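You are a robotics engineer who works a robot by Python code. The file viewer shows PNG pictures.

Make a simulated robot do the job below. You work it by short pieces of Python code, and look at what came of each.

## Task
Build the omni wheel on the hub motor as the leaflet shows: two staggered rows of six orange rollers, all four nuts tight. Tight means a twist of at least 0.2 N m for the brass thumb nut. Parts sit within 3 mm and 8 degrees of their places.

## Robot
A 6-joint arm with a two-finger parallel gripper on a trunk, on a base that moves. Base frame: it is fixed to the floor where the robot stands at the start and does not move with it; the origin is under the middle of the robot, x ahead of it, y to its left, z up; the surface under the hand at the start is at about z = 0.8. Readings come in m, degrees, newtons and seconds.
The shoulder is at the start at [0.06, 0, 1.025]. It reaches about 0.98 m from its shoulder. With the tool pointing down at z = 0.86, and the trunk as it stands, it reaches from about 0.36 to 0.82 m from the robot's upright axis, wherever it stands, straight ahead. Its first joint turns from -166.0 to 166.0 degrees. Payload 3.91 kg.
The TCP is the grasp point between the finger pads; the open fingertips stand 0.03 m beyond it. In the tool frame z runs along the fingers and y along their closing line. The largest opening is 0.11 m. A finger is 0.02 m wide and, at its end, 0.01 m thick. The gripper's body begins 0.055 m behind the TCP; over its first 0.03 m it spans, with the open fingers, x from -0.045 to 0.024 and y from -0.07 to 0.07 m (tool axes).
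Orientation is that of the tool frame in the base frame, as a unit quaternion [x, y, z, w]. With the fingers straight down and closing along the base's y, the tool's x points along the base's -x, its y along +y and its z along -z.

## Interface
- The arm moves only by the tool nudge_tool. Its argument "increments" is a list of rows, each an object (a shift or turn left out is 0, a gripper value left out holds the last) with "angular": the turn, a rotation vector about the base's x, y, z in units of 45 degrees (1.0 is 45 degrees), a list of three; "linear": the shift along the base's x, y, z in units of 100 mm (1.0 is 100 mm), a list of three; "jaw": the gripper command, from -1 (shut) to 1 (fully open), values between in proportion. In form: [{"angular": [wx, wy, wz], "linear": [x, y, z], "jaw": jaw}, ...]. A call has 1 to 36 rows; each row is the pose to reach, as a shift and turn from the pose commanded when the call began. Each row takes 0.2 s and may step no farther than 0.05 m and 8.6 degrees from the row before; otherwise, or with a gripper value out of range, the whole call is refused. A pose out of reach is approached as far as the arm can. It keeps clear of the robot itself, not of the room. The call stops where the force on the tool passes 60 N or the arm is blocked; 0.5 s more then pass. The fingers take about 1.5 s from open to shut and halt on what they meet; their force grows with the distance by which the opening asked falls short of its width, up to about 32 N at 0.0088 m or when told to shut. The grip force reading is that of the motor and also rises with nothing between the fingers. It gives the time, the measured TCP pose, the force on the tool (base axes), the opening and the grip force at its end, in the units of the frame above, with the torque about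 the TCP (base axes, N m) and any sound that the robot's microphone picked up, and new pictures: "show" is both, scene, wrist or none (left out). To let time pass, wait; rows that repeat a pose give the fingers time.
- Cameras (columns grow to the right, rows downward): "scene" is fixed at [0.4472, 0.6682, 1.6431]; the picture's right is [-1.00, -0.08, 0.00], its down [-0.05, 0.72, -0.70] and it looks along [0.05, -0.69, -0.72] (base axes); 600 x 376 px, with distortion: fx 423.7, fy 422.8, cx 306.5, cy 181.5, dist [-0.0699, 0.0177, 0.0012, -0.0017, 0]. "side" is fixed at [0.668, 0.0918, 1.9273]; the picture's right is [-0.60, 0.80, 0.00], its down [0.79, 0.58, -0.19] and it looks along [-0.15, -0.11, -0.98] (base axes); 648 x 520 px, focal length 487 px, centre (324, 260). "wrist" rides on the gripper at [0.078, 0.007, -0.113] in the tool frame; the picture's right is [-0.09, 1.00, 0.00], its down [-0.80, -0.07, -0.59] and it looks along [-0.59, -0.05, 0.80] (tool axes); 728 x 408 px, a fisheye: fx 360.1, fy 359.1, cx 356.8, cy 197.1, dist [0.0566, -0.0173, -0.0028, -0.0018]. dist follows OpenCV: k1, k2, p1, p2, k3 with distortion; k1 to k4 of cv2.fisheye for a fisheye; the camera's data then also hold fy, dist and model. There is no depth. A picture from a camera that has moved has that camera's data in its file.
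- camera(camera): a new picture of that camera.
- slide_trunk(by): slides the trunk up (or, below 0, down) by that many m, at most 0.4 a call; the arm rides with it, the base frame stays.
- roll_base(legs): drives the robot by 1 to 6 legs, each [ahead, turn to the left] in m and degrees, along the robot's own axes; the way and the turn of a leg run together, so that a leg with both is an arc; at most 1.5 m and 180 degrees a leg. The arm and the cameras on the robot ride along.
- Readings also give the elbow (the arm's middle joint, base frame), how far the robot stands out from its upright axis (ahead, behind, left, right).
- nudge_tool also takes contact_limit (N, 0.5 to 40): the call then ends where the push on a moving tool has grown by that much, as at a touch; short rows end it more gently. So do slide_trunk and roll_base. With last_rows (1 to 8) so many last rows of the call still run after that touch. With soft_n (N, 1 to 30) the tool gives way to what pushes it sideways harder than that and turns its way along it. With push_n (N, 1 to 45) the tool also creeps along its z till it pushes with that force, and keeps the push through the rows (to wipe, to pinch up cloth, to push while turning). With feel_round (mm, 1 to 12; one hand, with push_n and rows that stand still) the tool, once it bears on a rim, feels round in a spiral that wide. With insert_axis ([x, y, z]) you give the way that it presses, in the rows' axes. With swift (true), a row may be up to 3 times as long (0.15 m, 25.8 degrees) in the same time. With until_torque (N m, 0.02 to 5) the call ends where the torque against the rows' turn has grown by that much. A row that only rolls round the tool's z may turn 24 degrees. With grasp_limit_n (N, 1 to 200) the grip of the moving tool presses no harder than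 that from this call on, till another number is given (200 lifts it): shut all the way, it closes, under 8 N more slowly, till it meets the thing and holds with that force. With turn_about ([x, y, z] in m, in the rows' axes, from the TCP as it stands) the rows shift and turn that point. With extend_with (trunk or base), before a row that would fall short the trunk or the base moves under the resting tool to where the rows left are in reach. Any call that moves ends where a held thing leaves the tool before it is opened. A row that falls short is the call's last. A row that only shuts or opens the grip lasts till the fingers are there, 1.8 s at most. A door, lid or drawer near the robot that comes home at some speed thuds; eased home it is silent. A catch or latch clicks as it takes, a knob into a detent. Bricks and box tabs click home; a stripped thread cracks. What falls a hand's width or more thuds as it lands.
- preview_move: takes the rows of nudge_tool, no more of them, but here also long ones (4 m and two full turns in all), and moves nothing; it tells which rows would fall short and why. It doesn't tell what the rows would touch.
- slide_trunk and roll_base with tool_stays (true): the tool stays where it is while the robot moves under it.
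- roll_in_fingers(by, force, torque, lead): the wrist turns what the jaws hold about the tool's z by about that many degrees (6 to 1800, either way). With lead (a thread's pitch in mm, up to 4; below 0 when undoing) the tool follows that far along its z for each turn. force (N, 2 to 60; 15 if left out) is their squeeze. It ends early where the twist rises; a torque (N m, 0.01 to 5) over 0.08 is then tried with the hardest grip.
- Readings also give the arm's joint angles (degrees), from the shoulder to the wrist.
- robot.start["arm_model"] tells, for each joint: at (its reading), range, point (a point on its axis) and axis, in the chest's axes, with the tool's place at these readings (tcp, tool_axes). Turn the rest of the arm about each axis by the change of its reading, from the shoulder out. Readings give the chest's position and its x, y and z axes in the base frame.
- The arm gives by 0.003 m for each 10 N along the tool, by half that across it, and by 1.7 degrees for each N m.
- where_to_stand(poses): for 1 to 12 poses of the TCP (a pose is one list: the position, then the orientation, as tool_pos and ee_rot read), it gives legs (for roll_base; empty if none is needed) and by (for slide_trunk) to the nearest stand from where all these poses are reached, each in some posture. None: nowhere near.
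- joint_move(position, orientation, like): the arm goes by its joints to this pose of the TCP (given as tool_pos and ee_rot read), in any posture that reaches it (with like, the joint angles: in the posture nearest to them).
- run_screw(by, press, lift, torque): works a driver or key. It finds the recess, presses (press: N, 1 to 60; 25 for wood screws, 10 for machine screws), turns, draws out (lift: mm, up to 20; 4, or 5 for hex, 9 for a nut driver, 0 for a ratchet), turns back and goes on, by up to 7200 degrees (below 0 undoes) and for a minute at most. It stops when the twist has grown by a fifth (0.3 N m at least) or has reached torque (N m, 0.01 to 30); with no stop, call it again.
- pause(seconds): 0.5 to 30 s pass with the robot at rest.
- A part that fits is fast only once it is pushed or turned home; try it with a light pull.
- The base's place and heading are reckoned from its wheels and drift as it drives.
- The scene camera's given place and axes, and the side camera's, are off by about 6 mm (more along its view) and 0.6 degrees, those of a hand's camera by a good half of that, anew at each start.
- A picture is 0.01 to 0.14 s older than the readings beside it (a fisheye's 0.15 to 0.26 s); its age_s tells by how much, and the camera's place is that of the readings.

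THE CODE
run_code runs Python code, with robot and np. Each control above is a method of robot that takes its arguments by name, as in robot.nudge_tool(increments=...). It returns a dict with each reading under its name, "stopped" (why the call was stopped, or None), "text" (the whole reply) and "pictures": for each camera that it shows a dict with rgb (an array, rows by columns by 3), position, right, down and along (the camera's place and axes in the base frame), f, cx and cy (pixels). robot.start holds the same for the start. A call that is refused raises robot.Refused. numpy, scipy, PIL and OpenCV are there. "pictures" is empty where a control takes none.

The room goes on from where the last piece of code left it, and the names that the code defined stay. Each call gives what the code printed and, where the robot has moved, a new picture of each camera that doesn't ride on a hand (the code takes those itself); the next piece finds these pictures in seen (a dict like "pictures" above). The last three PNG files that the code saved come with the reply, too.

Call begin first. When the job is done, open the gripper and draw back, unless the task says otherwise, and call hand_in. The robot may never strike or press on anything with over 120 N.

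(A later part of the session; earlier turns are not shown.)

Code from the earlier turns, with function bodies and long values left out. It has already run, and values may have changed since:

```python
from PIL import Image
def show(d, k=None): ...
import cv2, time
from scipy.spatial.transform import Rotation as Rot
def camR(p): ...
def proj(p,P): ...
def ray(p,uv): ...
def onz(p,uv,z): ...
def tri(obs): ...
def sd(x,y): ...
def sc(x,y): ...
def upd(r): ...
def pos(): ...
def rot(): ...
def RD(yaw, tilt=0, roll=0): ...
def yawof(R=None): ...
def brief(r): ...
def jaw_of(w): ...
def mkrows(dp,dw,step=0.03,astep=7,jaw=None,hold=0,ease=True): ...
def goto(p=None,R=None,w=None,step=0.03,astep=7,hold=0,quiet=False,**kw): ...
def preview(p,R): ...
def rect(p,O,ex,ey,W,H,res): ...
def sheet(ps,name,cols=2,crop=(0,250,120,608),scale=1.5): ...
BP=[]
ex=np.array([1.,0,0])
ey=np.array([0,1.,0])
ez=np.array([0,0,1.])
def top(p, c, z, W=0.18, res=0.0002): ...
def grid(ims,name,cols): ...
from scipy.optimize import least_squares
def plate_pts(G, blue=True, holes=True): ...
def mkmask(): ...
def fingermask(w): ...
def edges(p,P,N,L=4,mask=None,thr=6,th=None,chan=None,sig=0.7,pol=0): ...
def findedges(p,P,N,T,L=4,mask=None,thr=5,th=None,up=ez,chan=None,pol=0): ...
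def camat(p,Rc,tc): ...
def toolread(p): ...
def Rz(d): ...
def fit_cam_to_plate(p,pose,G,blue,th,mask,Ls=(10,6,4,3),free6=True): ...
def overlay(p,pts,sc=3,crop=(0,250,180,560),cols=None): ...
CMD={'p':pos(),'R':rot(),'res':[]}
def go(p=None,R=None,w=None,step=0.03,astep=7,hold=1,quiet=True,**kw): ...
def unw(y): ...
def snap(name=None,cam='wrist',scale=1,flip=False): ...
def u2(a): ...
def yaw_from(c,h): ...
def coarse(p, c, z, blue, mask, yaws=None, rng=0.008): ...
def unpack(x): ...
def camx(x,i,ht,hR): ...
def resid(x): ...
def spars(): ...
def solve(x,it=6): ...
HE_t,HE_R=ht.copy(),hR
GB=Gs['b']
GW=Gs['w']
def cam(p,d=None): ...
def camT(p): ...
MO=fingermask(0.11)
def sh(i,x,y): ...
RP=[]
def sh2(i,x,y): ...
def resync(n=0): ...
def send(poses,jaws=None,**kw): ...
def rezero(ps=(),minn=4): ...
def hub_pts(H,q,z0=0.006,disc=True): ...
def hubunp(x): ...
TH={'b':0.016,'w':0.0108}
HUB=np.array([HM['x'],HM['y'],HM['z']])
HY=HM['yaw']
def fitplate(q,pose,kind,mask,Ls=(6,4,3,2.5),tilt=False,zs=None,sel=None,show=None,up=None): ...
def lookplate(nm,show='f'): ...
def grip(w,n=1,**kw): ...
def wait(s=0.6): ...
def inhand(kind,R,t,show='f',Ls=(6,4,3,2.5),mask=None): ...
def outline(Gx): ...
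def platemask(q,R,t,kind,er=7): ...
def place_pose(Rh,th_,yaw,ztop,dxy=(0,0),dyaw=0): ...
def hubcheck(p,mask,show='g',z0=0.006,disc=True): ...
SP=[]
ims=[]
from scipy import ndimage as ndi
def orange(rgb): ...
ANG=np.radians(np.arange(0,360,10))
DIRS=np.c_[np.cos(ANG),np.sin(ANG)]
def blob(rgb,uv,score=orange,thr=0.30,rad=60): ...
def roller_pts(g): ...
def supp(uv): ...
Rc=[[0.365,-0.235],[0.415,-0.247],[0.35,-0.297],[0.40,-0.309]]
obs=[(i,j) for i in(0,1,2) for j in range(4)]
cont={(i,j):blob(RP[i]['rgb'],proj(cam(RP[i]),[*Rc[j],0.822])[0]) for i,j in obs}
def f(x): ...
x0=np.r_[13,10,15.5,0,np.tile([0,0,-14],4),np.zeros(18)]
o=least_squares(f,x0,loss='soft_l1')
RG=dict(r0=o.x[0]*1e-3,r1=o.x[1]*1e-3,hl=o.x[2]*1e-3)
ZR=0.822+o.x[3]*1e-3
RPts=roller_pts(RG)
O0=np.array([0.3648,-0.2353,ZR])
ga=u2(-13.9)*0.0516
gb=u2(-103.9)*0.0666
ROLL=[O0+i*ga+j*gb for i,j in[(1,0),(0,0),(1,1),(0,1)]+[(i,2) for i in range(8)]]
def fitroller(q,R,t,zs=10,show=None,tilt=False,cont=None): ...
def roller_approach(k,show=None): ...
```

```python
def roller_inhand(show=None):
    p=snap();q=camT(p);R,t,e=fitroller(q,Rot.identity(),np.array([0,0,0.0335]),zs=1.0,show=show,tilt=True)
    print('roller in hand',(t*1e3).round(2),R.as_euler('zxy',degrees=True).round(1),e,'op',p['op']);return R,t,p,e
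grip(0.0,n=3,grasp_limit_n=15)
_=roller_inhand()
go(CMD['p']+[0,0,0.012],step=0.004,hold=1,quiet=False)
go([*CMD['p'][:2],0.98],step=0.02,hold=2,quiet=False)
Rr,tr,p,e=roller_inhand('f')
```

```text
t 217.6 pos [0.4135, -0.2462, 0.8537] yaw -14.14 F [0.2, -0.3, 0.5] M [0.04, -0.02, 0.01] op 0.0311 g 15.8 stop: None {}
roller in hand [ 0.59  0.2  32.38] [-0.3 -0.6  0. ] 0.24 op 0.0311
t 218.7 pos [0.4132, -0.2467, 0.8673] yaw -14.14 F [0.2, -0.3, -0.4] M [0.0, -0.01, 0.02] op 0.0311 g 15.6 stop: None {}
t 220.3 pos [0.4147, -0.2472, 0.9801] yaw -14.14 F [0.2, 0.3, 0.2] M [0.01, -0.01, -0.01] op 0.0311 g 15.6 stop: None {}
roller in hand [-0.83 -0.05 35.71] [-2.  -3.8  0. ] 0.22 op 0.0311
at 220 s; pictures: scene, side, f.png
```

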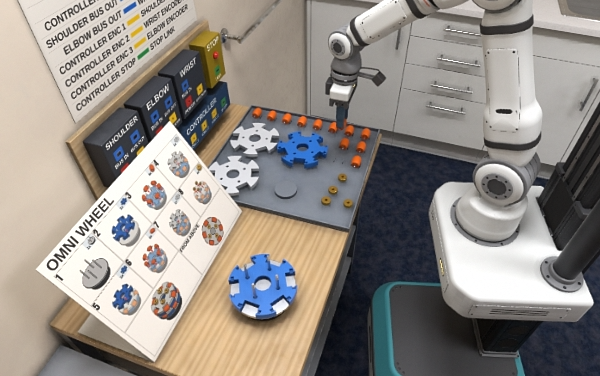

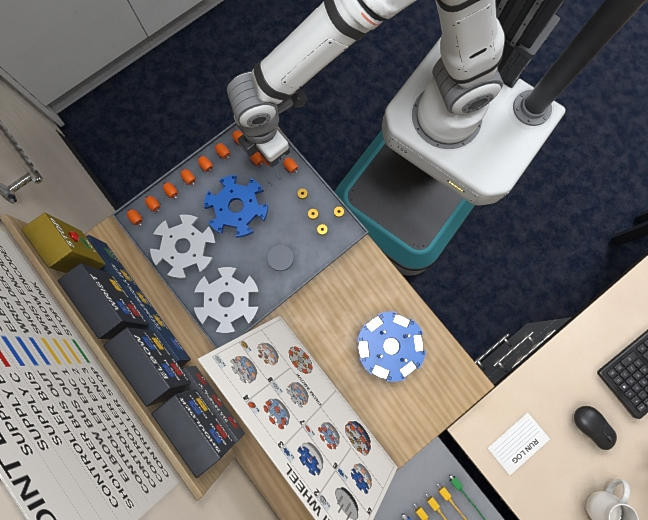

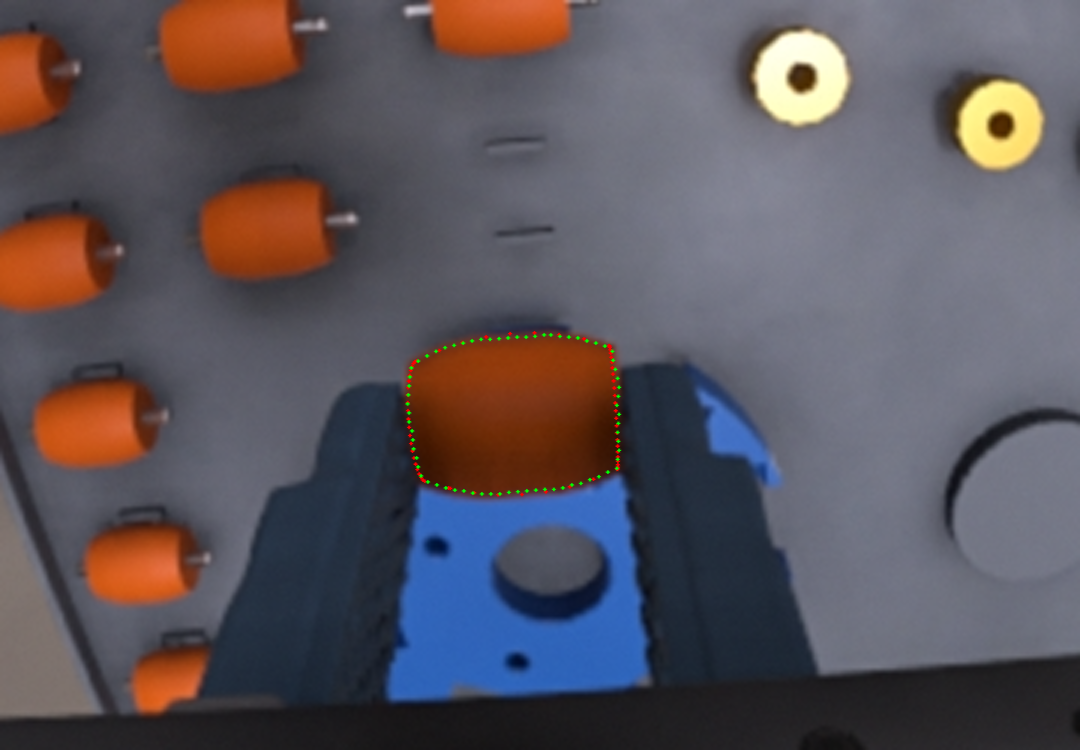

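```python
BASE=dict(R=Rz(72.9),t=np.array([0.5737,0.2026,0.8588]))
def roller_inhand(show=None):
    p=snap();q=camT(p);R,t,e=fitroller(q,Rot.identity(),np.array([0,0,0.0335]),zs=10,show=show)
    print('roller in hand',(t*1e3).round(2),R.as_euler('zxy',degrees=True).round(1)[0],e,'op',p['op']);return R,t,p,e
def nonorange(p,er=9): return 1-cv2.dilate((orange(p['rgb'])>0.25).astype(np.uint8),np.ones((er,er),np.uint8))
def studmask(q,ztop):
    m=np.ones((408,728),np.uint8)
    for k in range(4):
        s=HUB+u2(HY+90*k)*0.036;uv=proj(q,[[s[0],s[1],ztop],[s[0],s[1],0.91]]).round().astype(int)
        cv2.line(m,tuple(map(int,uv[0])),tuple(map(int,uv[1])),0,22)
    return m
def lookbase(p,show=None,kind='b',extra=None):
    q=cam(p);mk=fingermask(p['op'])&nonorange(p)&studmask(q,BASE['t'][2])
    if extra is not None: mk&=extra
    R,t,n,e=fitplate(q,(BASE['R'],BASE['t'].copy()),kind,mk,Ls=(5,4,3,2.5),zs=0.5,show=show)
    print('base',((t-BASE['t'])*1e3).round(2),round((R*BASE['R'].inv()).as_euler('zyx',degrees=True)[0],2),n,e)
    assert n>35 and e<0.6
    return R,t
def roller_hover(phi,tr,show=None):
    yw=(phi+60)%180-60
    def tgt(R,t):
        dy=(R*BASE['R'].inv()).as_euler('zyx',degrees=True)[0];Rt=RD(yw+dy)
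        return t+u2(phi+dy)*0.0641-Rt.apply(tr)-ez*0.0025,Rt
    T,Rt=tgt(BASE['R'],BASE['t']);zc=max(0.98,T[2]+0.06)
    go([*CMD['p'][:2],zc],hold=0)
    go([T[0],T[1],zc],Rt,hold=1)
    go(T+[0,0,0.022],hold=3)
    _,tr2,p,e=roller_inhand();assert e<0.8 and np.linalg.norm(tr2-tr)<0.002
    T,Rt=tgt(*lookbase(p))
    r=go(T+[0,0,0.008],Rt,step=0.004,hold=3,contact_limit=3);assert not r['stopped']
    p=snap();T,Rt=tgt(*lookbase(p,show));print('resid',((T-CMD['p'])*1e3).round(2))
    return T,Rt
Rr,tr,p,e=roller_inhand()
T,Rt=roller_hover(12.9,tr,'f')
```

```text
roller in hand [ 0.14 -0.   33.72] 0.1 0.51 op 0.0311
roller in hand [ 0.06  0.04 33.57] -0.1 0.44 op 0.0311
base [ 0.55 -1.09 -0.27] 0.13 77 0.2
base [-0.58 -0.41  0.63] -0.13 75 0.4
resid [-1.06  0.41 -7.11]
at 228 s; pictures: scene, side, f.png
```

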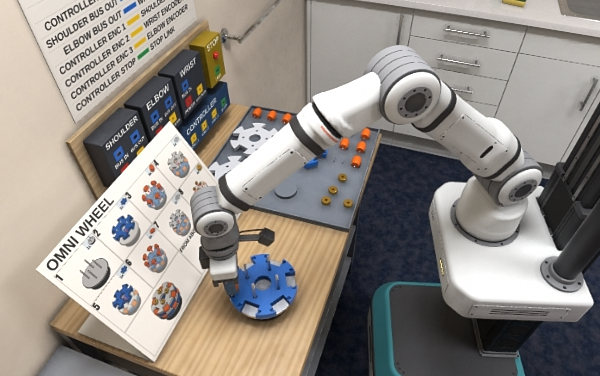

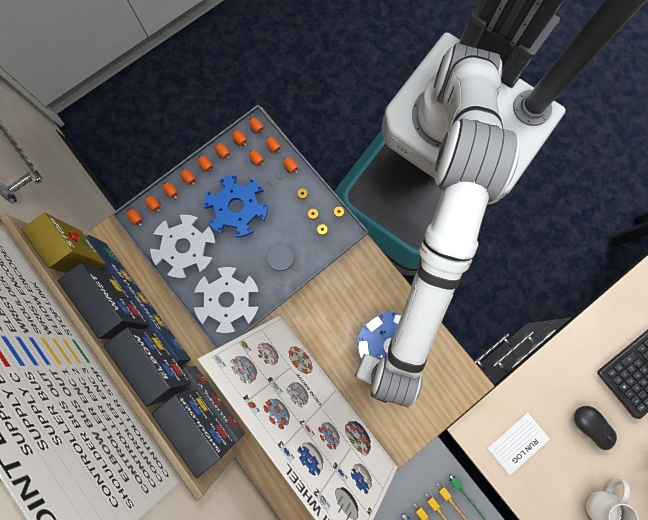

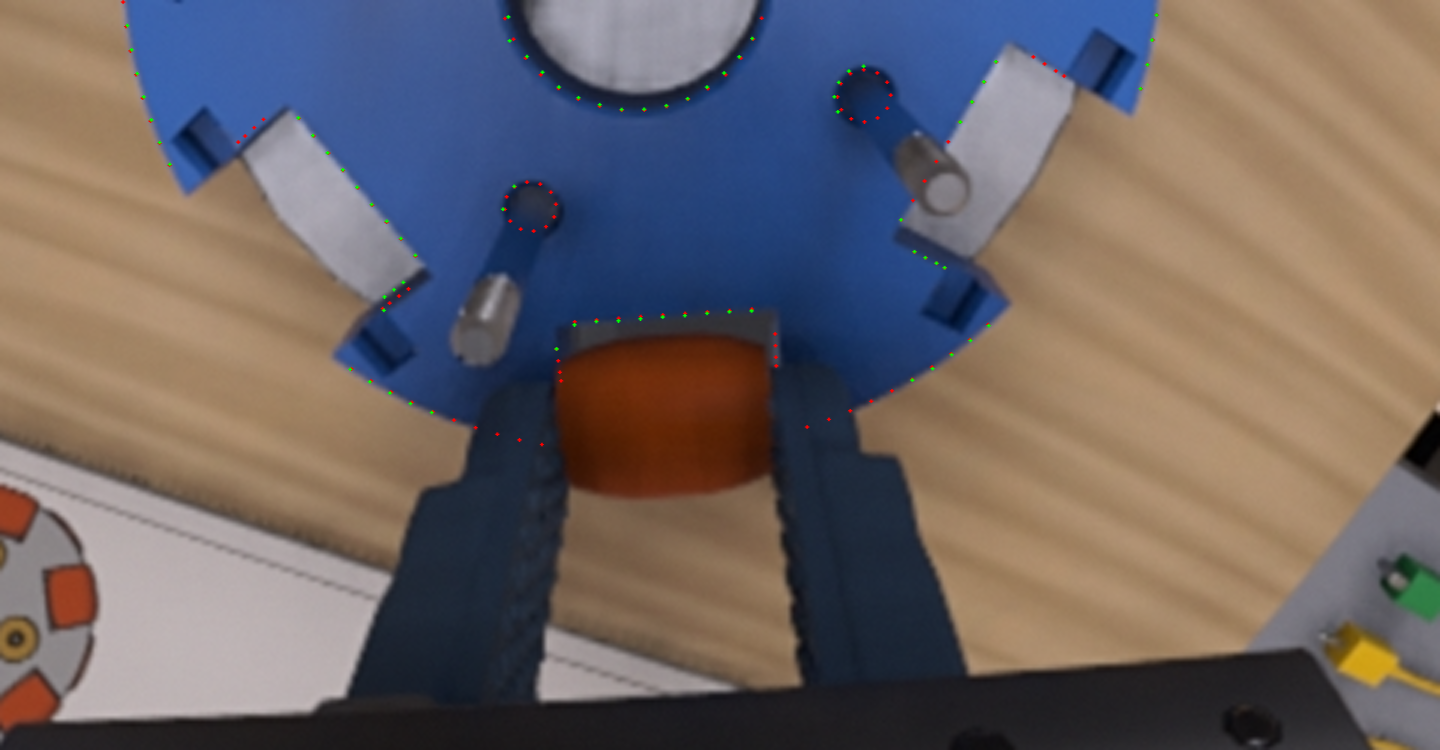

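```python
def roller_tgt(phi,tr,R,t):
    yw=(phi+60)%180-60
    dy=(R*BASE['R'].inv()).as_euler('zyx',degrees=True)[0];Rt=RD(yw+dy)
    return t+u2(phi+dy)*0.0641-Rt.apply(tr)-ez*0.0025,Rt
r=go(T+[0,0,0.0055],CMD['R'],step=0.004,hold=3,contact_limit=3,quiet=False)
p=snap();T2,Rt=roller_tgt(12.9,tr,*lookbase(p));print('resid',((T2-CMD['p'])*1e3).round(2))
Tm=(T+T2)/2
r=go([Tm[0],Tm[1],CMD['p'][2]],hold=1)
r=go([Tm[0],Tm[1],Tm[2]-0.003],step=0.001,hold=1,contact_limit=2.5,quiet=False)
print(wait(),CMD['p'],Tm)
p=snap();T2,Rt=roller_tgt(12.9,tr,*lookbase(p,'f'));print('resid',((T2-CMD['p'])*1e3).round(2))
_=roller_inhand()
```

```text
t 228.5 pos [0.6374, 0.2188, 0.8963] yaw 12.86 F [-0.6, 0.2, 0.1] M [-0.02, 0.0, -0.01] op 0.0311 g 15.9 stop: None {}
base [-0.33 -0.91 -0.08] 0.28 75 0.18
resid [ 0.15 -0.05 -6.21]
t 230.4 pos [0.6362, 0.2171, 0.8946] yaw 12.86 F [-0.2, -0.1, -0.7] M [0.01, 0.02, 0.03] op 0.0311 g 14.9 stop: stopped in row 4: the force on the tool changed by as much as was asked; the commanded pose now lies on the row's line, as far along as the tool got {}
[-0.17 -0.1  -0.25] [0.6358 0.2164 0.8946] [0.6358 0.2164 0.8903]
base [-0.25 -0.96  0.74] 0.26 70 0.21
resid [ 0.16 -0.1  -3.84]
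roller in hand [-0.26 -0.04 33.83] -0.2 0.52 op 0.0311
at 231 s; pictures: scene, side, f.png
```

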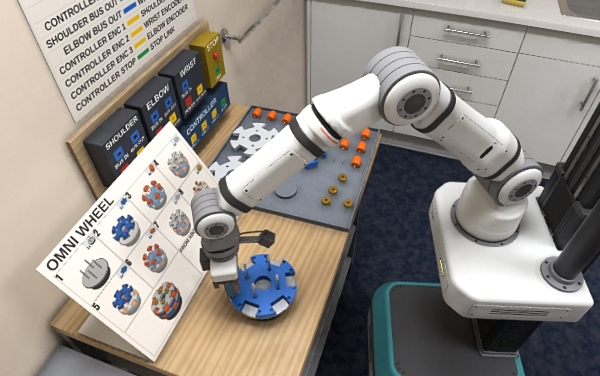

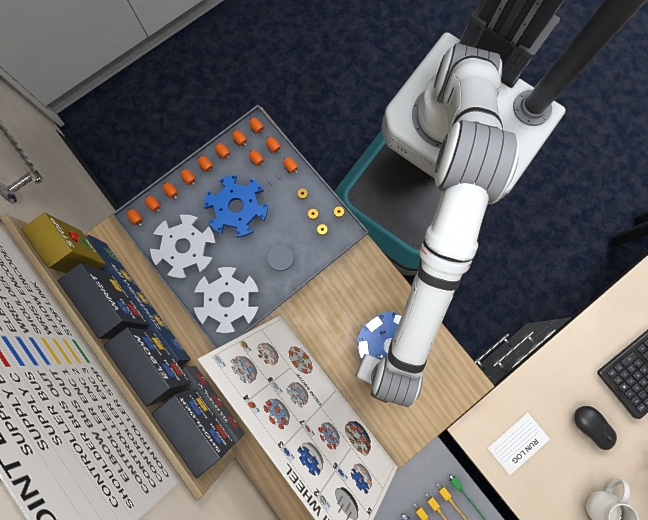

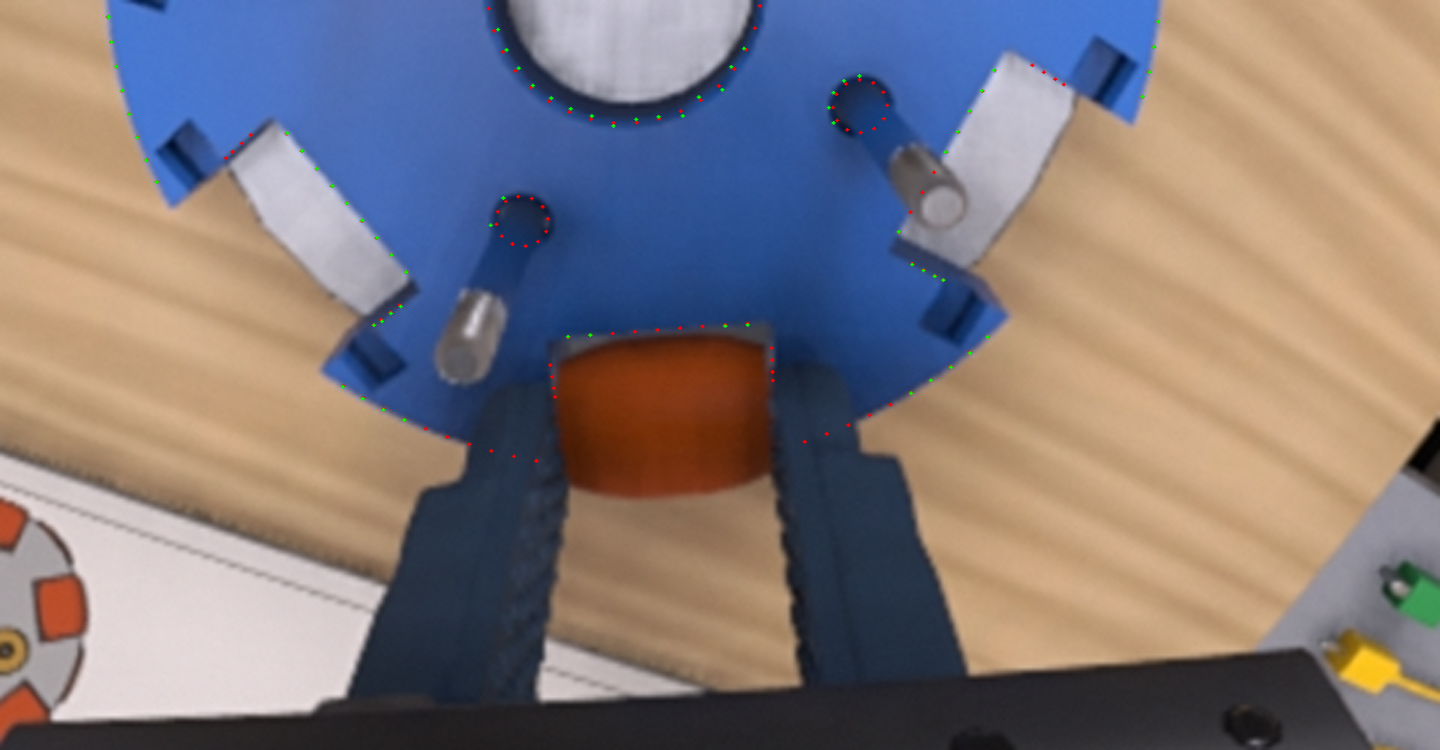

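```python
r=go([T2[0],T2[1],T2[2]-0.003],step=0.001,hold=1,contact_limit=4,quiet=False)
print(wait(),CMD['p'],T2)
p=snap();T2,Rt=roller_tgt(12.9,tr,*lookbase(p,'f'));print('resid',((T2-CMD['p'])*1e3).round(2))
_=roller_inhand()
```

```text
t 232.9 pos [0.6359, 0.2173, 0.8905] yaw 12.86 F [-0.7, 0.9, 1.1] M [-0.05, 0.0, 0.03] op 0.0311 g 15.3 stop: stopped in row 7: the force on the tool changed by as much as was asked; the commanded pose now lies on the row's line, as far along as the tool got {}
[-0.47  0.39  0.8 ] [0.6359 0.2163 0.8905] [0.636  0.2163 0.8908]
base [-0.31 -1.09 -0.15] -0.29 69 0.32
resid [ 0.14 -0.76 -0.65]
roller in hand [-0.62 -0.08 34.3 ] 0.1 0.63 op 0.0311
at 233 s; pictures: scene, side, f.png
```

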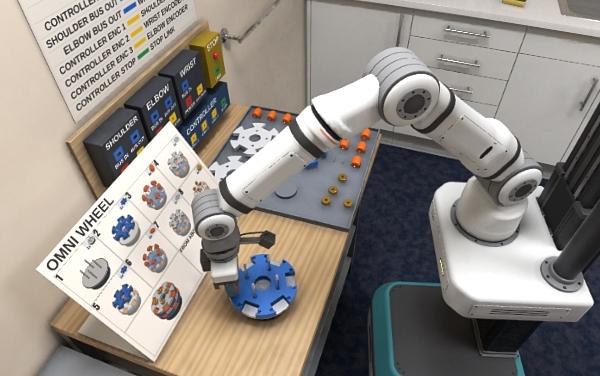

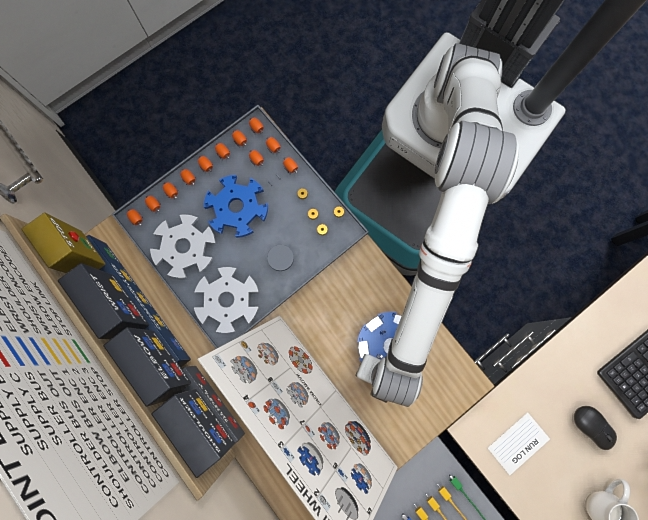

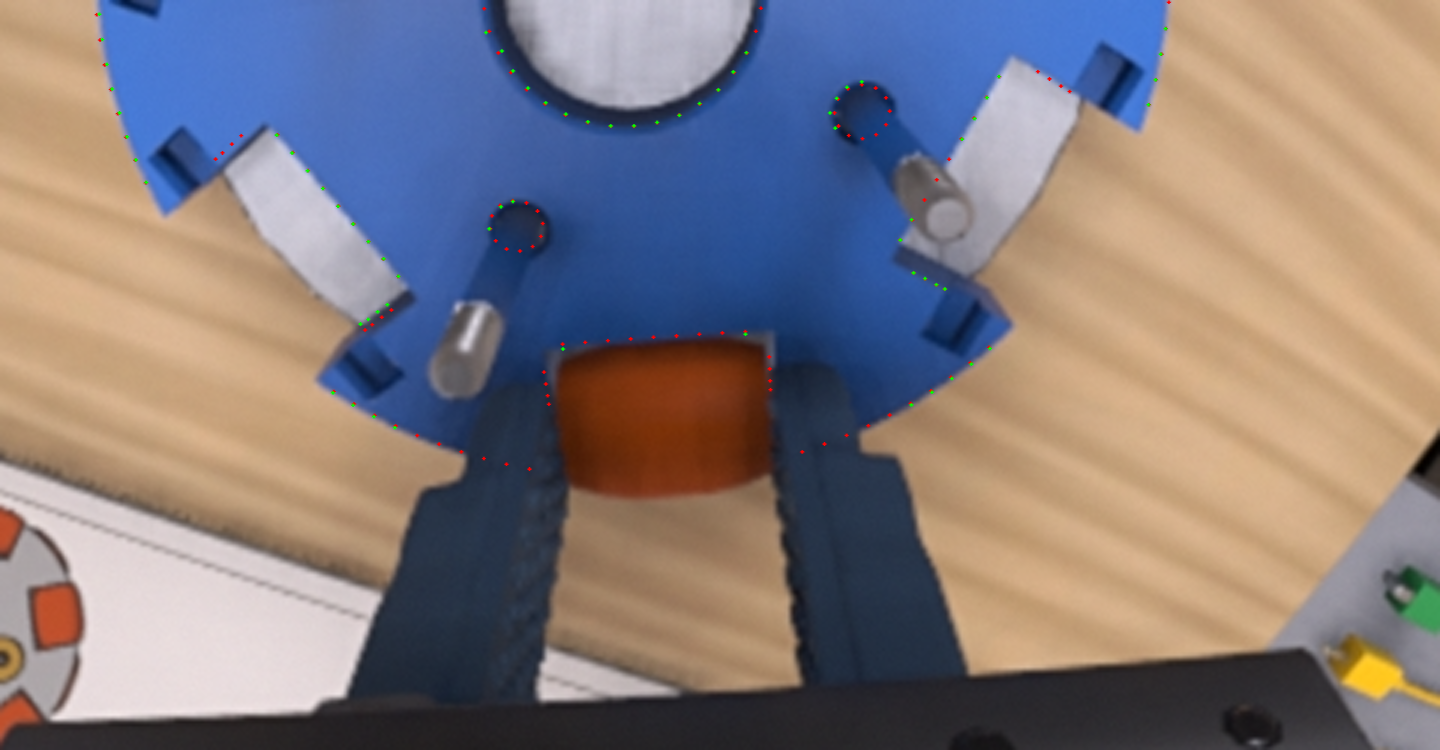

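```python
def roller_release(show=None):
    grip(0.041,n=3)
    go(CMD['p']+[0,0,0.012],step=0.004,hold=0)
    go(CMD['p']+[0,0,0.018],step=0.01,hold=3)
    p=snap();R,t=lookbase(p)
    q=cam(p);g=CMD['p']*[1,1,0]+[0,0,t[2]-0.0025]
    Rr_,tr_,e=fitroller(q,Rz(yawof(CMD['R'])),g,zs=0.5)
    v=tr_-t;print('seated: radius %.2f angle %.2f dz %.2f yaw %.1f e %.2f'%(np.hypot(*v[:2])*1e3,np.degrees(np.arctan2(v[1],v[0])),v[2]*1e3,Rr_.as_euler('zyx',degrees=True)[0],e))
    if show: Image.fromarray(overlay(p,[],sc=3,crop=(0,240,200,520))).save(show+'.png')
    return p
p=roller_release('f')
```

```text
t 234.4 pos [0.6361, 0.2173, 0.8902] yaw 12.86 F [0.0, 0.0, 0.7] M [0.01, -0.02, 0.0] op 0.0409 g 0.1 stop: None {}
base [ 1.32 -1.16 -0.6 ] 0.37 63 0.16
seated: radius 64.72 angle 13.24 dz -2.52 yaw 13.3 e 0.30
at 237 s; pictures: scene, side, f.png
```

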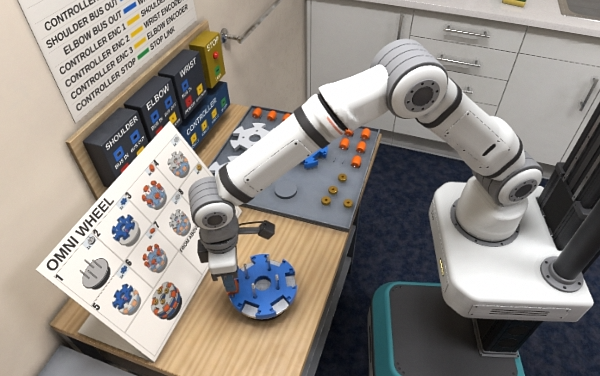

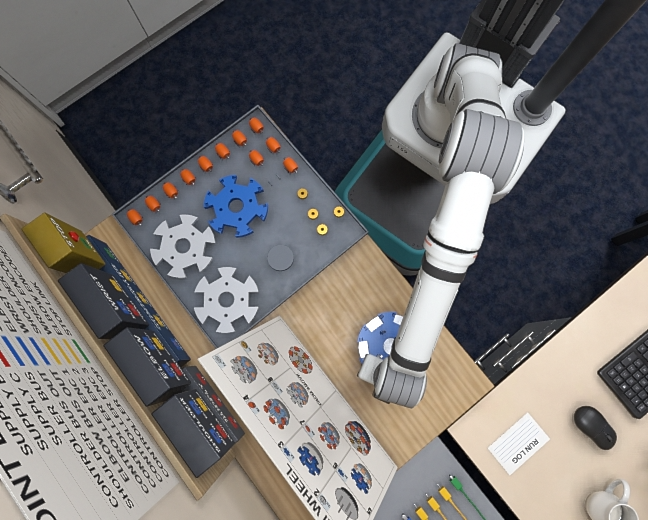

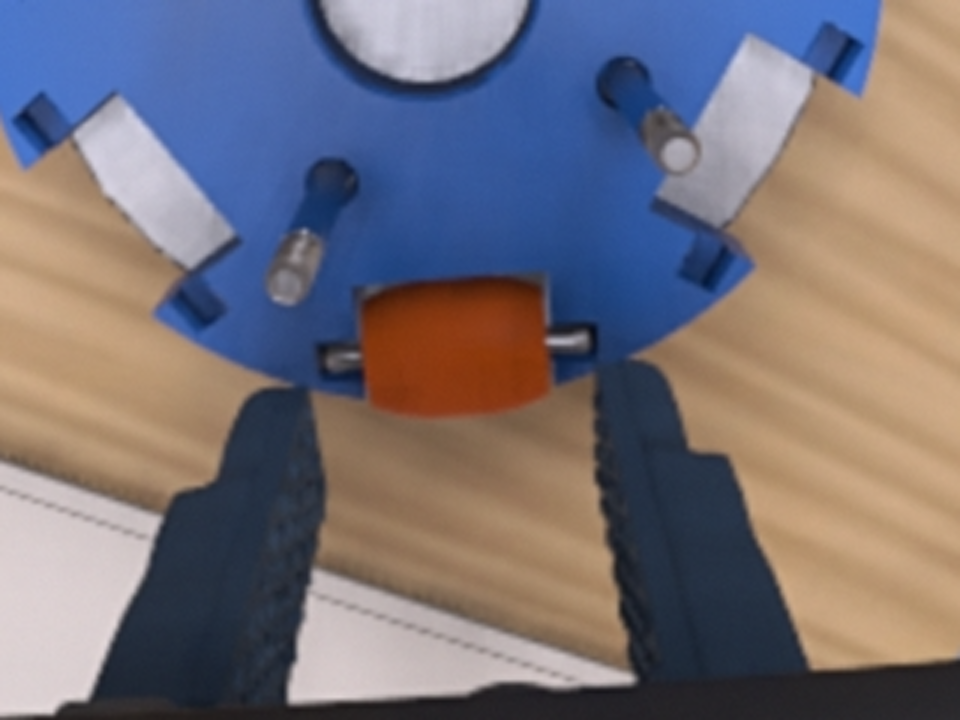

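```python
def roller_pick(k):
    roller_approach(k)
    r=grip(0.0,n=3,grasp_limit_n=15);assert 0.029<r['opening']<0.033
    r=go(CMD['p']+[0,0,0.012],step=0.004,hold=2);assert not r['stopped']
    R,t,p,e=roller_inhand();assert e<0.8 and np.linalg.norm(t-[0,0,0.0335])<0.0025
    return t
def roller_place(phi,tr,show=None):
    T,Rt=roller_hover(phi,tr)
    r=go(T+[0,0,0.006],CMD['R'],step=0.004,hold=3,contact_limit=4)
    p=snap();T2,Rt=roller_tgt(phi,tr,*lookbase(p));print('resid',((T2-CMD['p'])*1e3).round(2))
    Tm=(T+T2)/2
    go([Tm[0],Tm[1],CMD['p'][2]],hold=1)
    for att in range(3):
        r=go([Tm[0],Tm[1],Tm[2]-0.003],step=0.001,hold=1,contact_limit=4)
        F=wait();p=snap();T2,Rt=roller_tgt(phi,tr,*lookbase(p));res=T2-CMD['p'];print('touch',F,'resid',(res*1e3).round(2))
        if res[2]>-0.0018: break
        Tm=T2;go([T2[0],T2[1],CMD['p'][2]+0.002],hold=2)
    else: raise Exception('not seated')
    return roller_release(show)
tr=roller_pick(1)
p=roller_place(192.9,tr,'f')
```

```text
roller 1 [ 0.3638 -0.2358  0.8207] [-1.  -0.5  0. ] -13.3 0.24
roller 1 [ 0.3637 -0.235   0.8208] [-1.1  0.3  0.1] -13.5 0.22
t 245.6 pos [0.3637, -0.2354, 0.8552] yaw -14.14 F [-1.0, -0.8, 0.3] M [0.01, 0.0, 0.01] op 0.0415 g 0.1 stop: None {}
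t 247.2 pos [0.3639, -0.2354, 0.8548] yaw -14.14 F [0.3, -0.3, 0.6] M [-0.02, -0.01, 0.0] op 0.0312 g 15.6 stop: None {}
roller in hand [ 0.13  0.16 33.48] -0.2 0.27 op 0.0312
roller in hand [ 0.32  0.02 33.54] -0.3 0.49 op 0.0312
base [ 1.09  0.1  -0.61] 6.12 38 0.2
t 256.4 pos [0.5134, 0.1854, 0.9046] yaw 17.14 F [-0.5, -0.4, 0.5] M [0.01, -0.03, 0.03] op 0.0312 g 15.6 stop: stopped in row 5: the force on the tool changed by as much as was asked; the commanded pose now lies on the row's line, as far along as the tool got {}
Traceback (most recent call last):
  File "code35", line 22, in <module>
    p=roller_place(192.9,tr,'f')
  File "code35", line 9, in roller_place
    T,Rt=roller_hover(phi,tr)
         ~~~~~~~~~~~~^^^^^^^^
  File "code31", line 31, in roller_hover
    r=go(T+[0,0,0.008],Rt,step=0.004,hold=3,contact_limit=3);assert not r['stopped']
                                                                    ^^^^^^^^^^^^^^^^
AssertionError
at 256 s; pictures: scene, side
```

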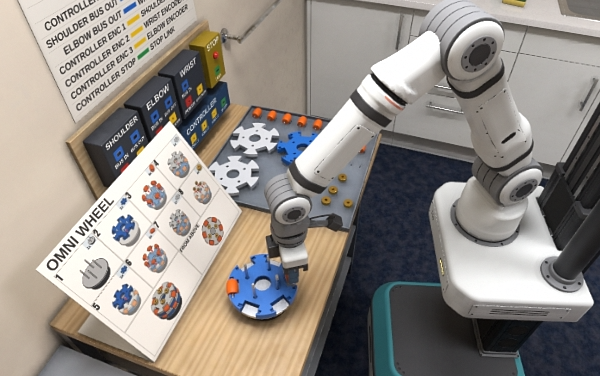

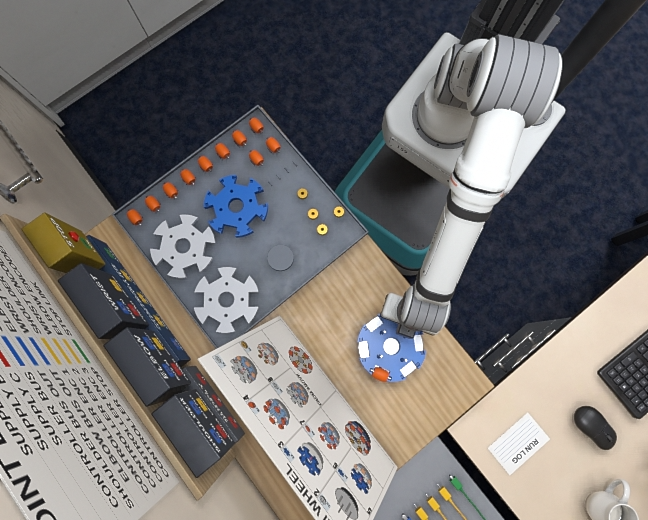

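```python
go(CMD['p']+[0,0,0.008],step=0.004,hold=1)
T,Rt=roller_tgt(192.9,tr,BASE['R'],BASE['t'])
go(T+[0,0,0.022],Rt,step=0.005,hold=3,quiet=False)
_,tr2,p,e=roller_inhand()
q=cam(p);mk=fingermask(p['op'])&nonorange(p)&studmask(q,BASE['t'][2])
P,N,K=plate_pts(GB)
im=overlay(p,[proj(q,BASE['R'].apply(P)+BASE['t'])],sc=3,crop=(0,250,130,610))
im2=overlay(dict(p,rgb=p['rgb']*mk[...,None]),[],sc=3,crop=(0,250,130,610))
grid([im,im2],'f',1)
```

```text
t 258.5 pos [0.5116, 0.188, 0.9119] yaw 14.59 F [-0.1, 0.0, -0.9] M [-0.01, 0.01, 0.01] op 0.0312 g 15.6 stop: None {}
roller in hand [ 0.3   0.02 33.53] -0.1 0.42 op 0.0312
at 259 s; pictures: scene, side, f.png
```

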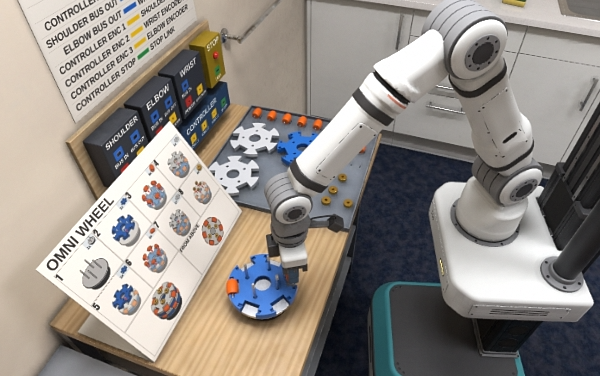

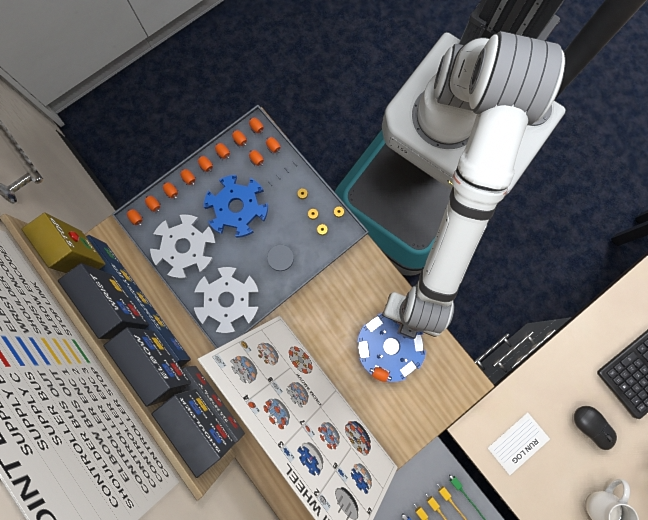

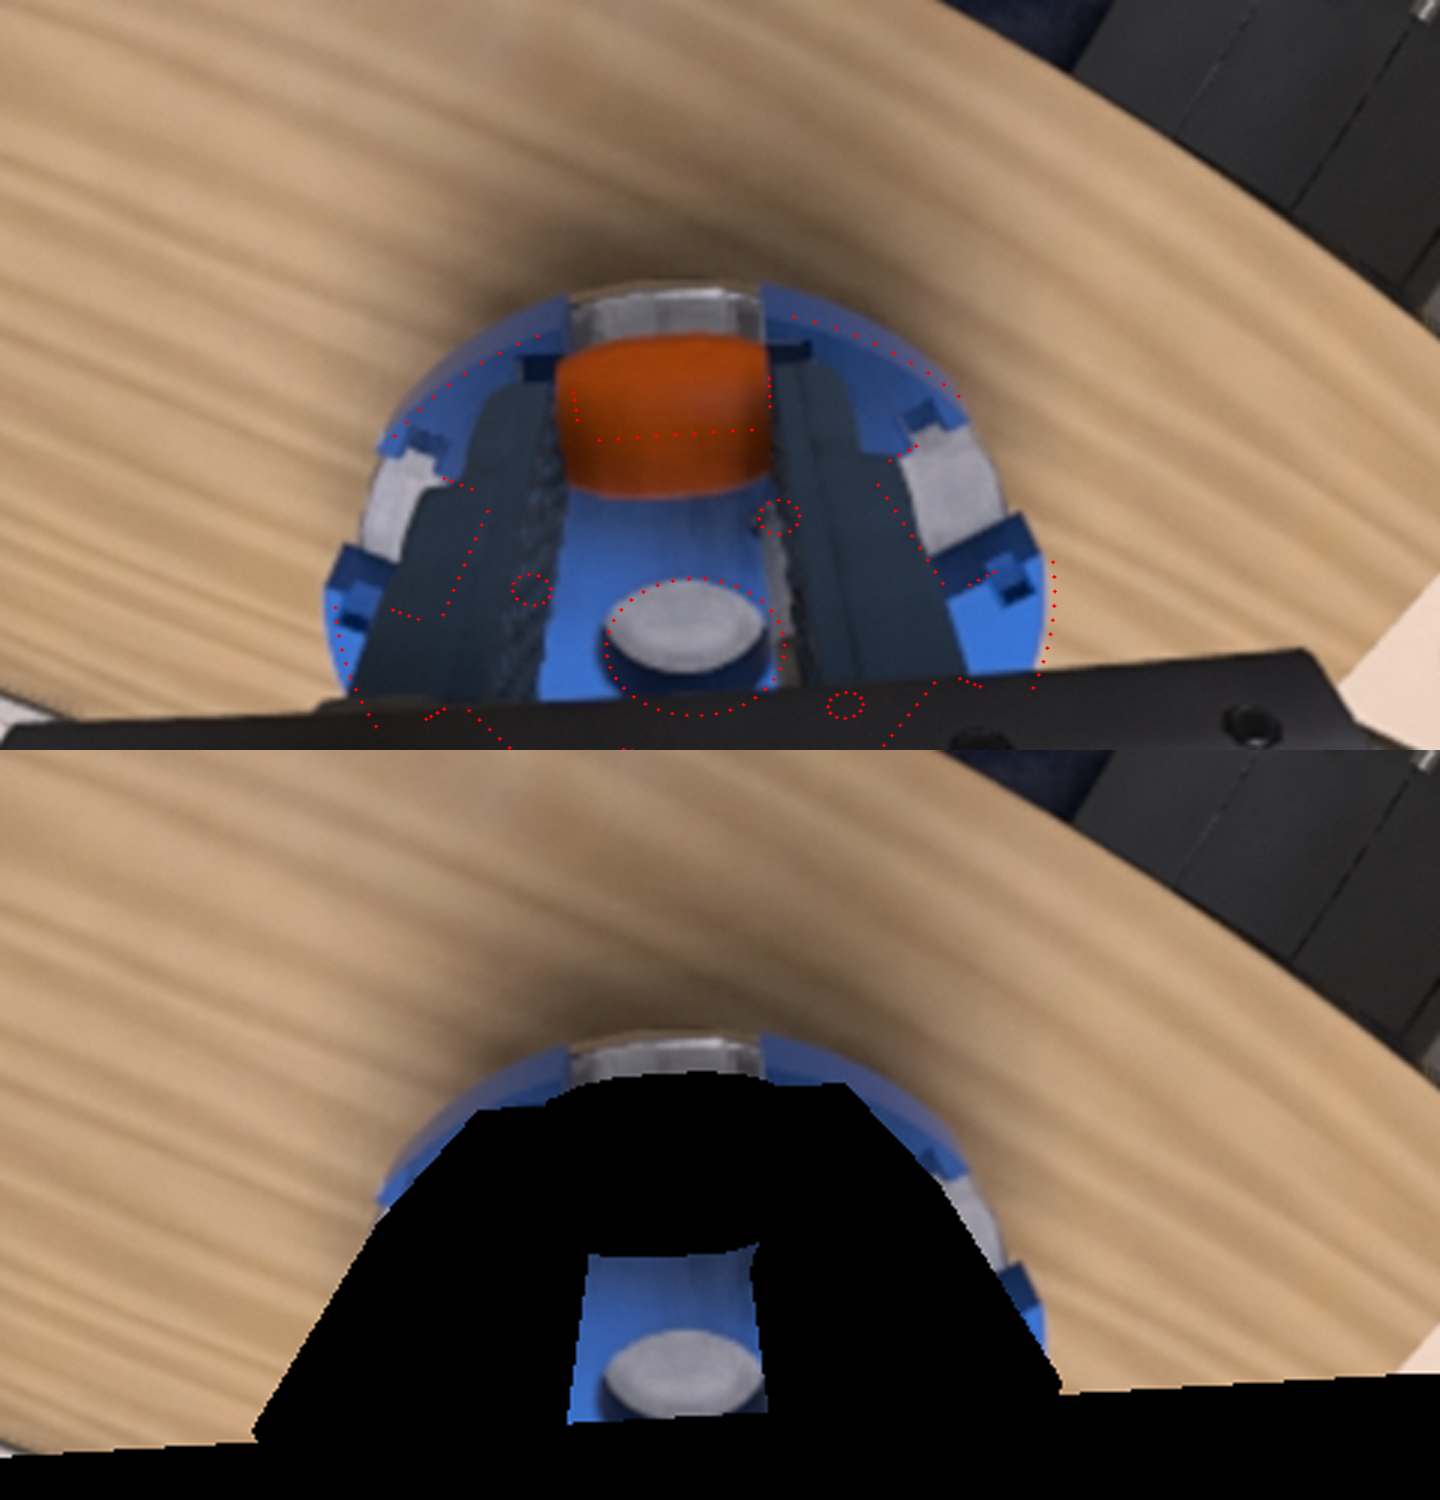

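```python
qt=camT(p)
for uv in[(497,383),(470,420),(463,485),(420,492),(350,700),(835,365),(858,410),(862,452),(898,456),(968,675)]:
    d=ray(qt,[(uv[0]/3+130,uv[1]/3)])[0];s=(0.01-HE_t[0])/d[0];print(((HE_t+d*s)*1e3).round(1),end=' ')
print()
def fingermask(w):
    m=np.ones((408,728),np.uint8);cv2.fillPoly(m,[np.array([[0,408],[0,250],[125,238],[600,211],[728,208],[728,408]])],0)
    q=camT(BP[0]);f=np.zeros_like(m)
    for sg in(-1,1):
        for prof in([(-0.0005,0.0305),(0.0095,0.0305),(0.0115,0.012),(-0.0005,0.012)],[(-0.0005,0.0125),(0.016,0.0125),(0.019,-0.04),(-0.0005,-0.04)]):
            pts=[[x,sg*(w/2+y),z] for x in(-0.0105,0.0105) for y,z in prof]
            cv2.fillConvexPoly(f,cv2.convexHull(proj(q,pts).round().astype(np.int32)),1)
    return m&(1-cv2.dilate(f,np.ones((7,7),np.uint8)))
def fitplate(q,pose,kind,mask,Ls=(6,4,3,2.5),tilt=False,zs=None,sel=None,show=None,ys=None):
    Gx=GB if kind=='b' else GW;P,N,K=plate_pts(Gx,kind=='b');T=np.cross(ez,N);R,t=pose;t0=t.copy();Rs=R
    for L in Ls:
        m,n,ok=findedges(q,R.apply(P)+t,R.apply(N),R.apply(T),L,mask,th=TH[kind],up=R.apply(ez))
        if L>4: ok&=K<4
        if sel is not None: ok&=sel(P,K)
        dof=np.array([1,1,1]) if (tilt and L<=4) else np.array([0,0,1]);y0=np.degrees((Rs.inv()*R).as_rotvec()[2]);fs=max(0.4,L/6)
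        def f(x):
            RR=R*Rot.from_rotvec(x[3:]*1e-2*dof)
            e=((proj(q,RR.apply(P[ok])+t+x[:3]*1e-3)-m[ok])*n[ok]).sum(1)
            return np.r_[np.sign(e)*fs*np.sqrt(np.log1p((e/fs)**2)),x*0.01,0 if zs is None else ((t[2]-t0[2])*1e3+x[2])*zs,0 if ys is None else (y0+x[5]*0.573)*ys]
        o=least_squares(f,np.zeros(6));x_=o.x
        R=R*Rot.from_rotvec(x_[3:]*1e-2*dof);t=t+x_[:3]*1e-3
    if show: Image.fromarray(overlay(q,[proj(q,R.apply(P)+t),m[ok]],sc=3,crop=(0,250,130,610))).save(show+'.png')
    return R,t,int(ok.sum()),round(float(np.median(abs(o.fun[:-8]))),2)
def lookbase(p,show=None,kind='b',extra=None):
    q=cam(p);mk=fingermask(p['op'])&nonorange(p)&studmask(q,BASE['t'][2])
    if extra is not None: mk&=extra
    R,t,n,e=fitplate(q,(BASE['R'],BASE['t'].copy()),kind,mk,Ls=(5,4,3,2.5),zs=1.2,ys=2.5,show=show,sel=lambda P,K:K<4)
    dy=(R*BASE['R'].inv()).as_euler('zyx',degrees=True)[0]
    print('base',((t-BASE['t'])*1e3).round(2),round(dy,2),n,e)
    assert n>30 and e<0.6 and abs(dy)<1.5 and np.linalg.norm(t-BASE['t'])<0.004
    return R,t
MO=fingermask(0.11)
CMD['res']=CMD['res'][-2:];ps=[snap()]
for dz in(0.032,0.027,0.022):
    go(T+[0,0,dz],hold=2);ps.append(snap())
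rezero(ps)
go(T+[0,0,0.018],Rt,hold=3,quiet=False)
p=snap();R,t=lookbase(p,'f')
```

```text
[ 10.  -24.4  28.6] [ 10.  -26.5  16.9] [ 10.  -24.4  -1.3] [ 10.  -29.9  -2.2] [ 10.  -29.2 -41.5] [10.  25.8 26.3] [10.  27.1 11.5] [10.  26.1  0. ] [10.  30.4 -1.5] [ 10.   30.2 -43. ] 
rezero 9 [-0.06  0.89 -0.2 ] [-0.02 -0.04 -1.76]
t 261.5 pos [0.512, 0.1872, 0.9076] yaw 12.86 F [-0.7, 0.7, -0.5] M [0.01, -0.03, 0.01] op 0.0312 g 15.2 stop: None {}
base [ 0.51  0.69 -0.5 ] 0.04 41 0.26
at 262 s; pictures: scene, side, f.png
```

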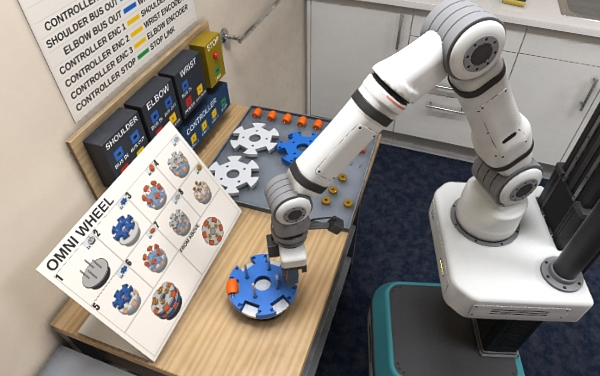

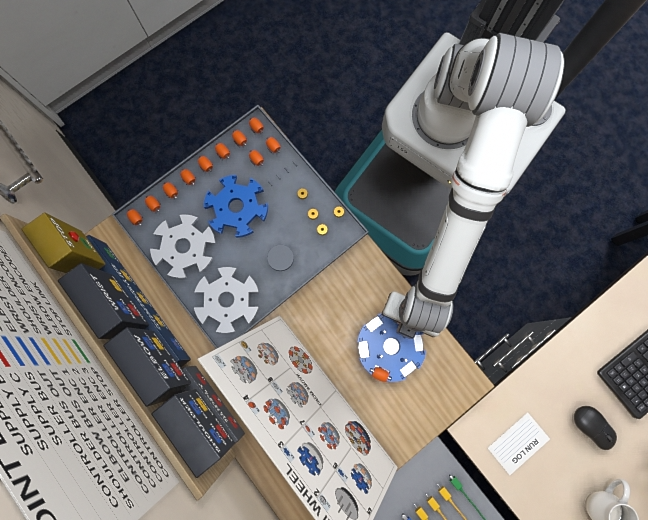

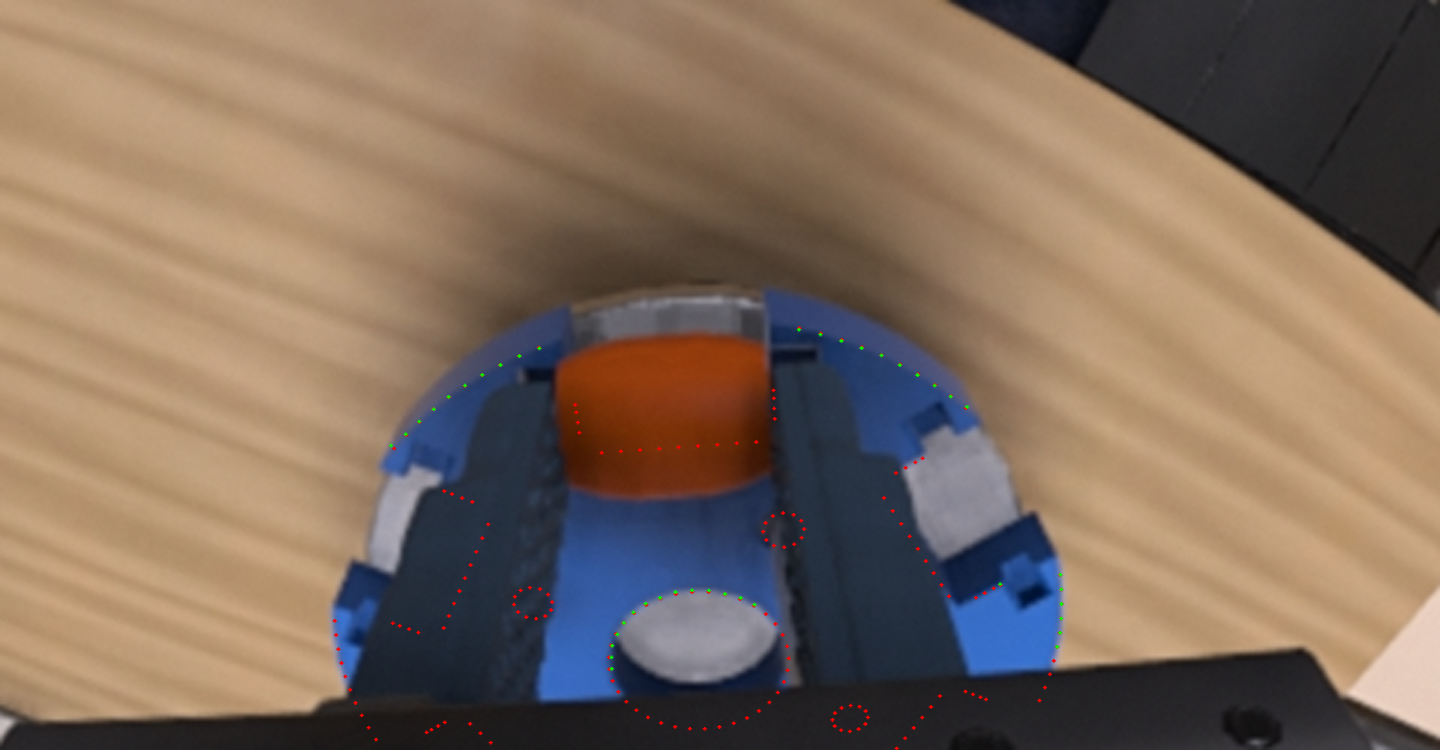

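```python
def toolyaw(phi):
    y=(phi+180)%360-180
    return y if -140<y<175 else (y+180 if y<0 else y-180)
def roller_tgt(phi,tr,R,t):
    dy=(R*BASE['R'].inv()).as_euler('zyx',degrees=True)[0];Rt=RD(toolyaw(phi))
    return t+u2(phi+dy)*0.0642-Rt.apply(tr)-ez*0.0025,Rt
def roller_over(phi,tr):
    T,Rt=roller_tgt(phi,tr,BASE['R'],BASE['t']);zc=max(0.98,T[2]+0.06)
    go([*CMD['p'][:2],zc],hold=0)
    go([T[0],T[1],zc],Rt,hold=1)
    go(T+[0,0,0.020],hold=3)
    _,tr2,p,e=roller_inhand();assert e<0.8 and np.linalg.norm(tr2-tr)<0.002
def roller_down(phi,tr,show=None):
    p=snap();T,Rt=roller_tgt(phi,tr,*lookbase(p))
    r=go(T+[0,0,0.009],step=0.004,hold=3,contact_limit=4);assert not r['stopped']
    p=snap();T,Rt=roller_tgt(phi,tr,*lookbase(p));print('resid',((T-CMD['p'])*1e3).round(2))
    r=go(T+[0,0,0.006],step=0.004,hold=3,contact_limit=4)
    p=snap();T2,Rt=roller_tgt(phi,tr,*lookbase(p));print('resid',((T2-CMD['p'])*1e3).round(2))
    Tm=(T+T2)/2
    go([Tm[0],Tm[1],CMD['p'][2]],hold=1)
    for att in range(3):
        r=go([Tm[0],Tm[1],Tm[2]-0.003],step=0.001,hold=1,contact_limit=4)
        F=wait();p=snap();T2,Rt=roller_tgt(phi,tr,*lookbase(p));res=T2-CMD['p'];print('touch',F,'resid',(res*1e3).round(2))
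        if res[2]>-0.0018: break
        Tm=T2;go([T2[0],T2[1],CMD['p'][2]+0.002],hold=2)
    else: raise Exception('not seated')
    return roller_release(show)
def brief(r):
    s=r.get('stopped');s=s if not s or "row's line" not in s else s[:18]+' touch'
    print('t',r.get('time'),'pos',r.get('tool_pos'),'yaw %.2f'%yawof(Rot.from_quat(r['ee_rot'])),'F',r.get('ft_force'),'M',r.get('moment'),'op',r.get('opening'),'g',r.get('grasp_force'),'stop:',s)
p=roller_down(192.9,tr,'f')
```

```text
base [ 0.48  0.69 -0.48] 0.04 41 0.22
base [ 0.32  1.03 -0.18] -0.03 31 0.19
resid [-0.18  0.41 -8.7 ]
base [-0.04  1.36 -0.4 ] 0.0 28 0.17
Traceback (most recent call last):
  File "code38", line 32, in <module>
    p=roller_down(192.9,tr,'f')
  File "code38", line 19, in roller_down
    p=snap();T2,Rt=roller_tgt(phi,tr,*lookbase(p));print('resid',((T2-CMD['p'])*1e3).round(2))
                                      ~~~~~~~~^^^
  File "code37", line 35, in lookbase
    assert n>30 and e<0.6 and abs(dy)<1.5 and np.linalg.norm(t-BASE['t'])<0.004
           ^^^^^^^^^^^^^^^^^^^^^^^^^^^^^^^^^^^^^^^^^^^^^^^^^^^^^^^^^^^^^^^^^^^^
AssertionError
at 264 s; pictures: scene, side
```

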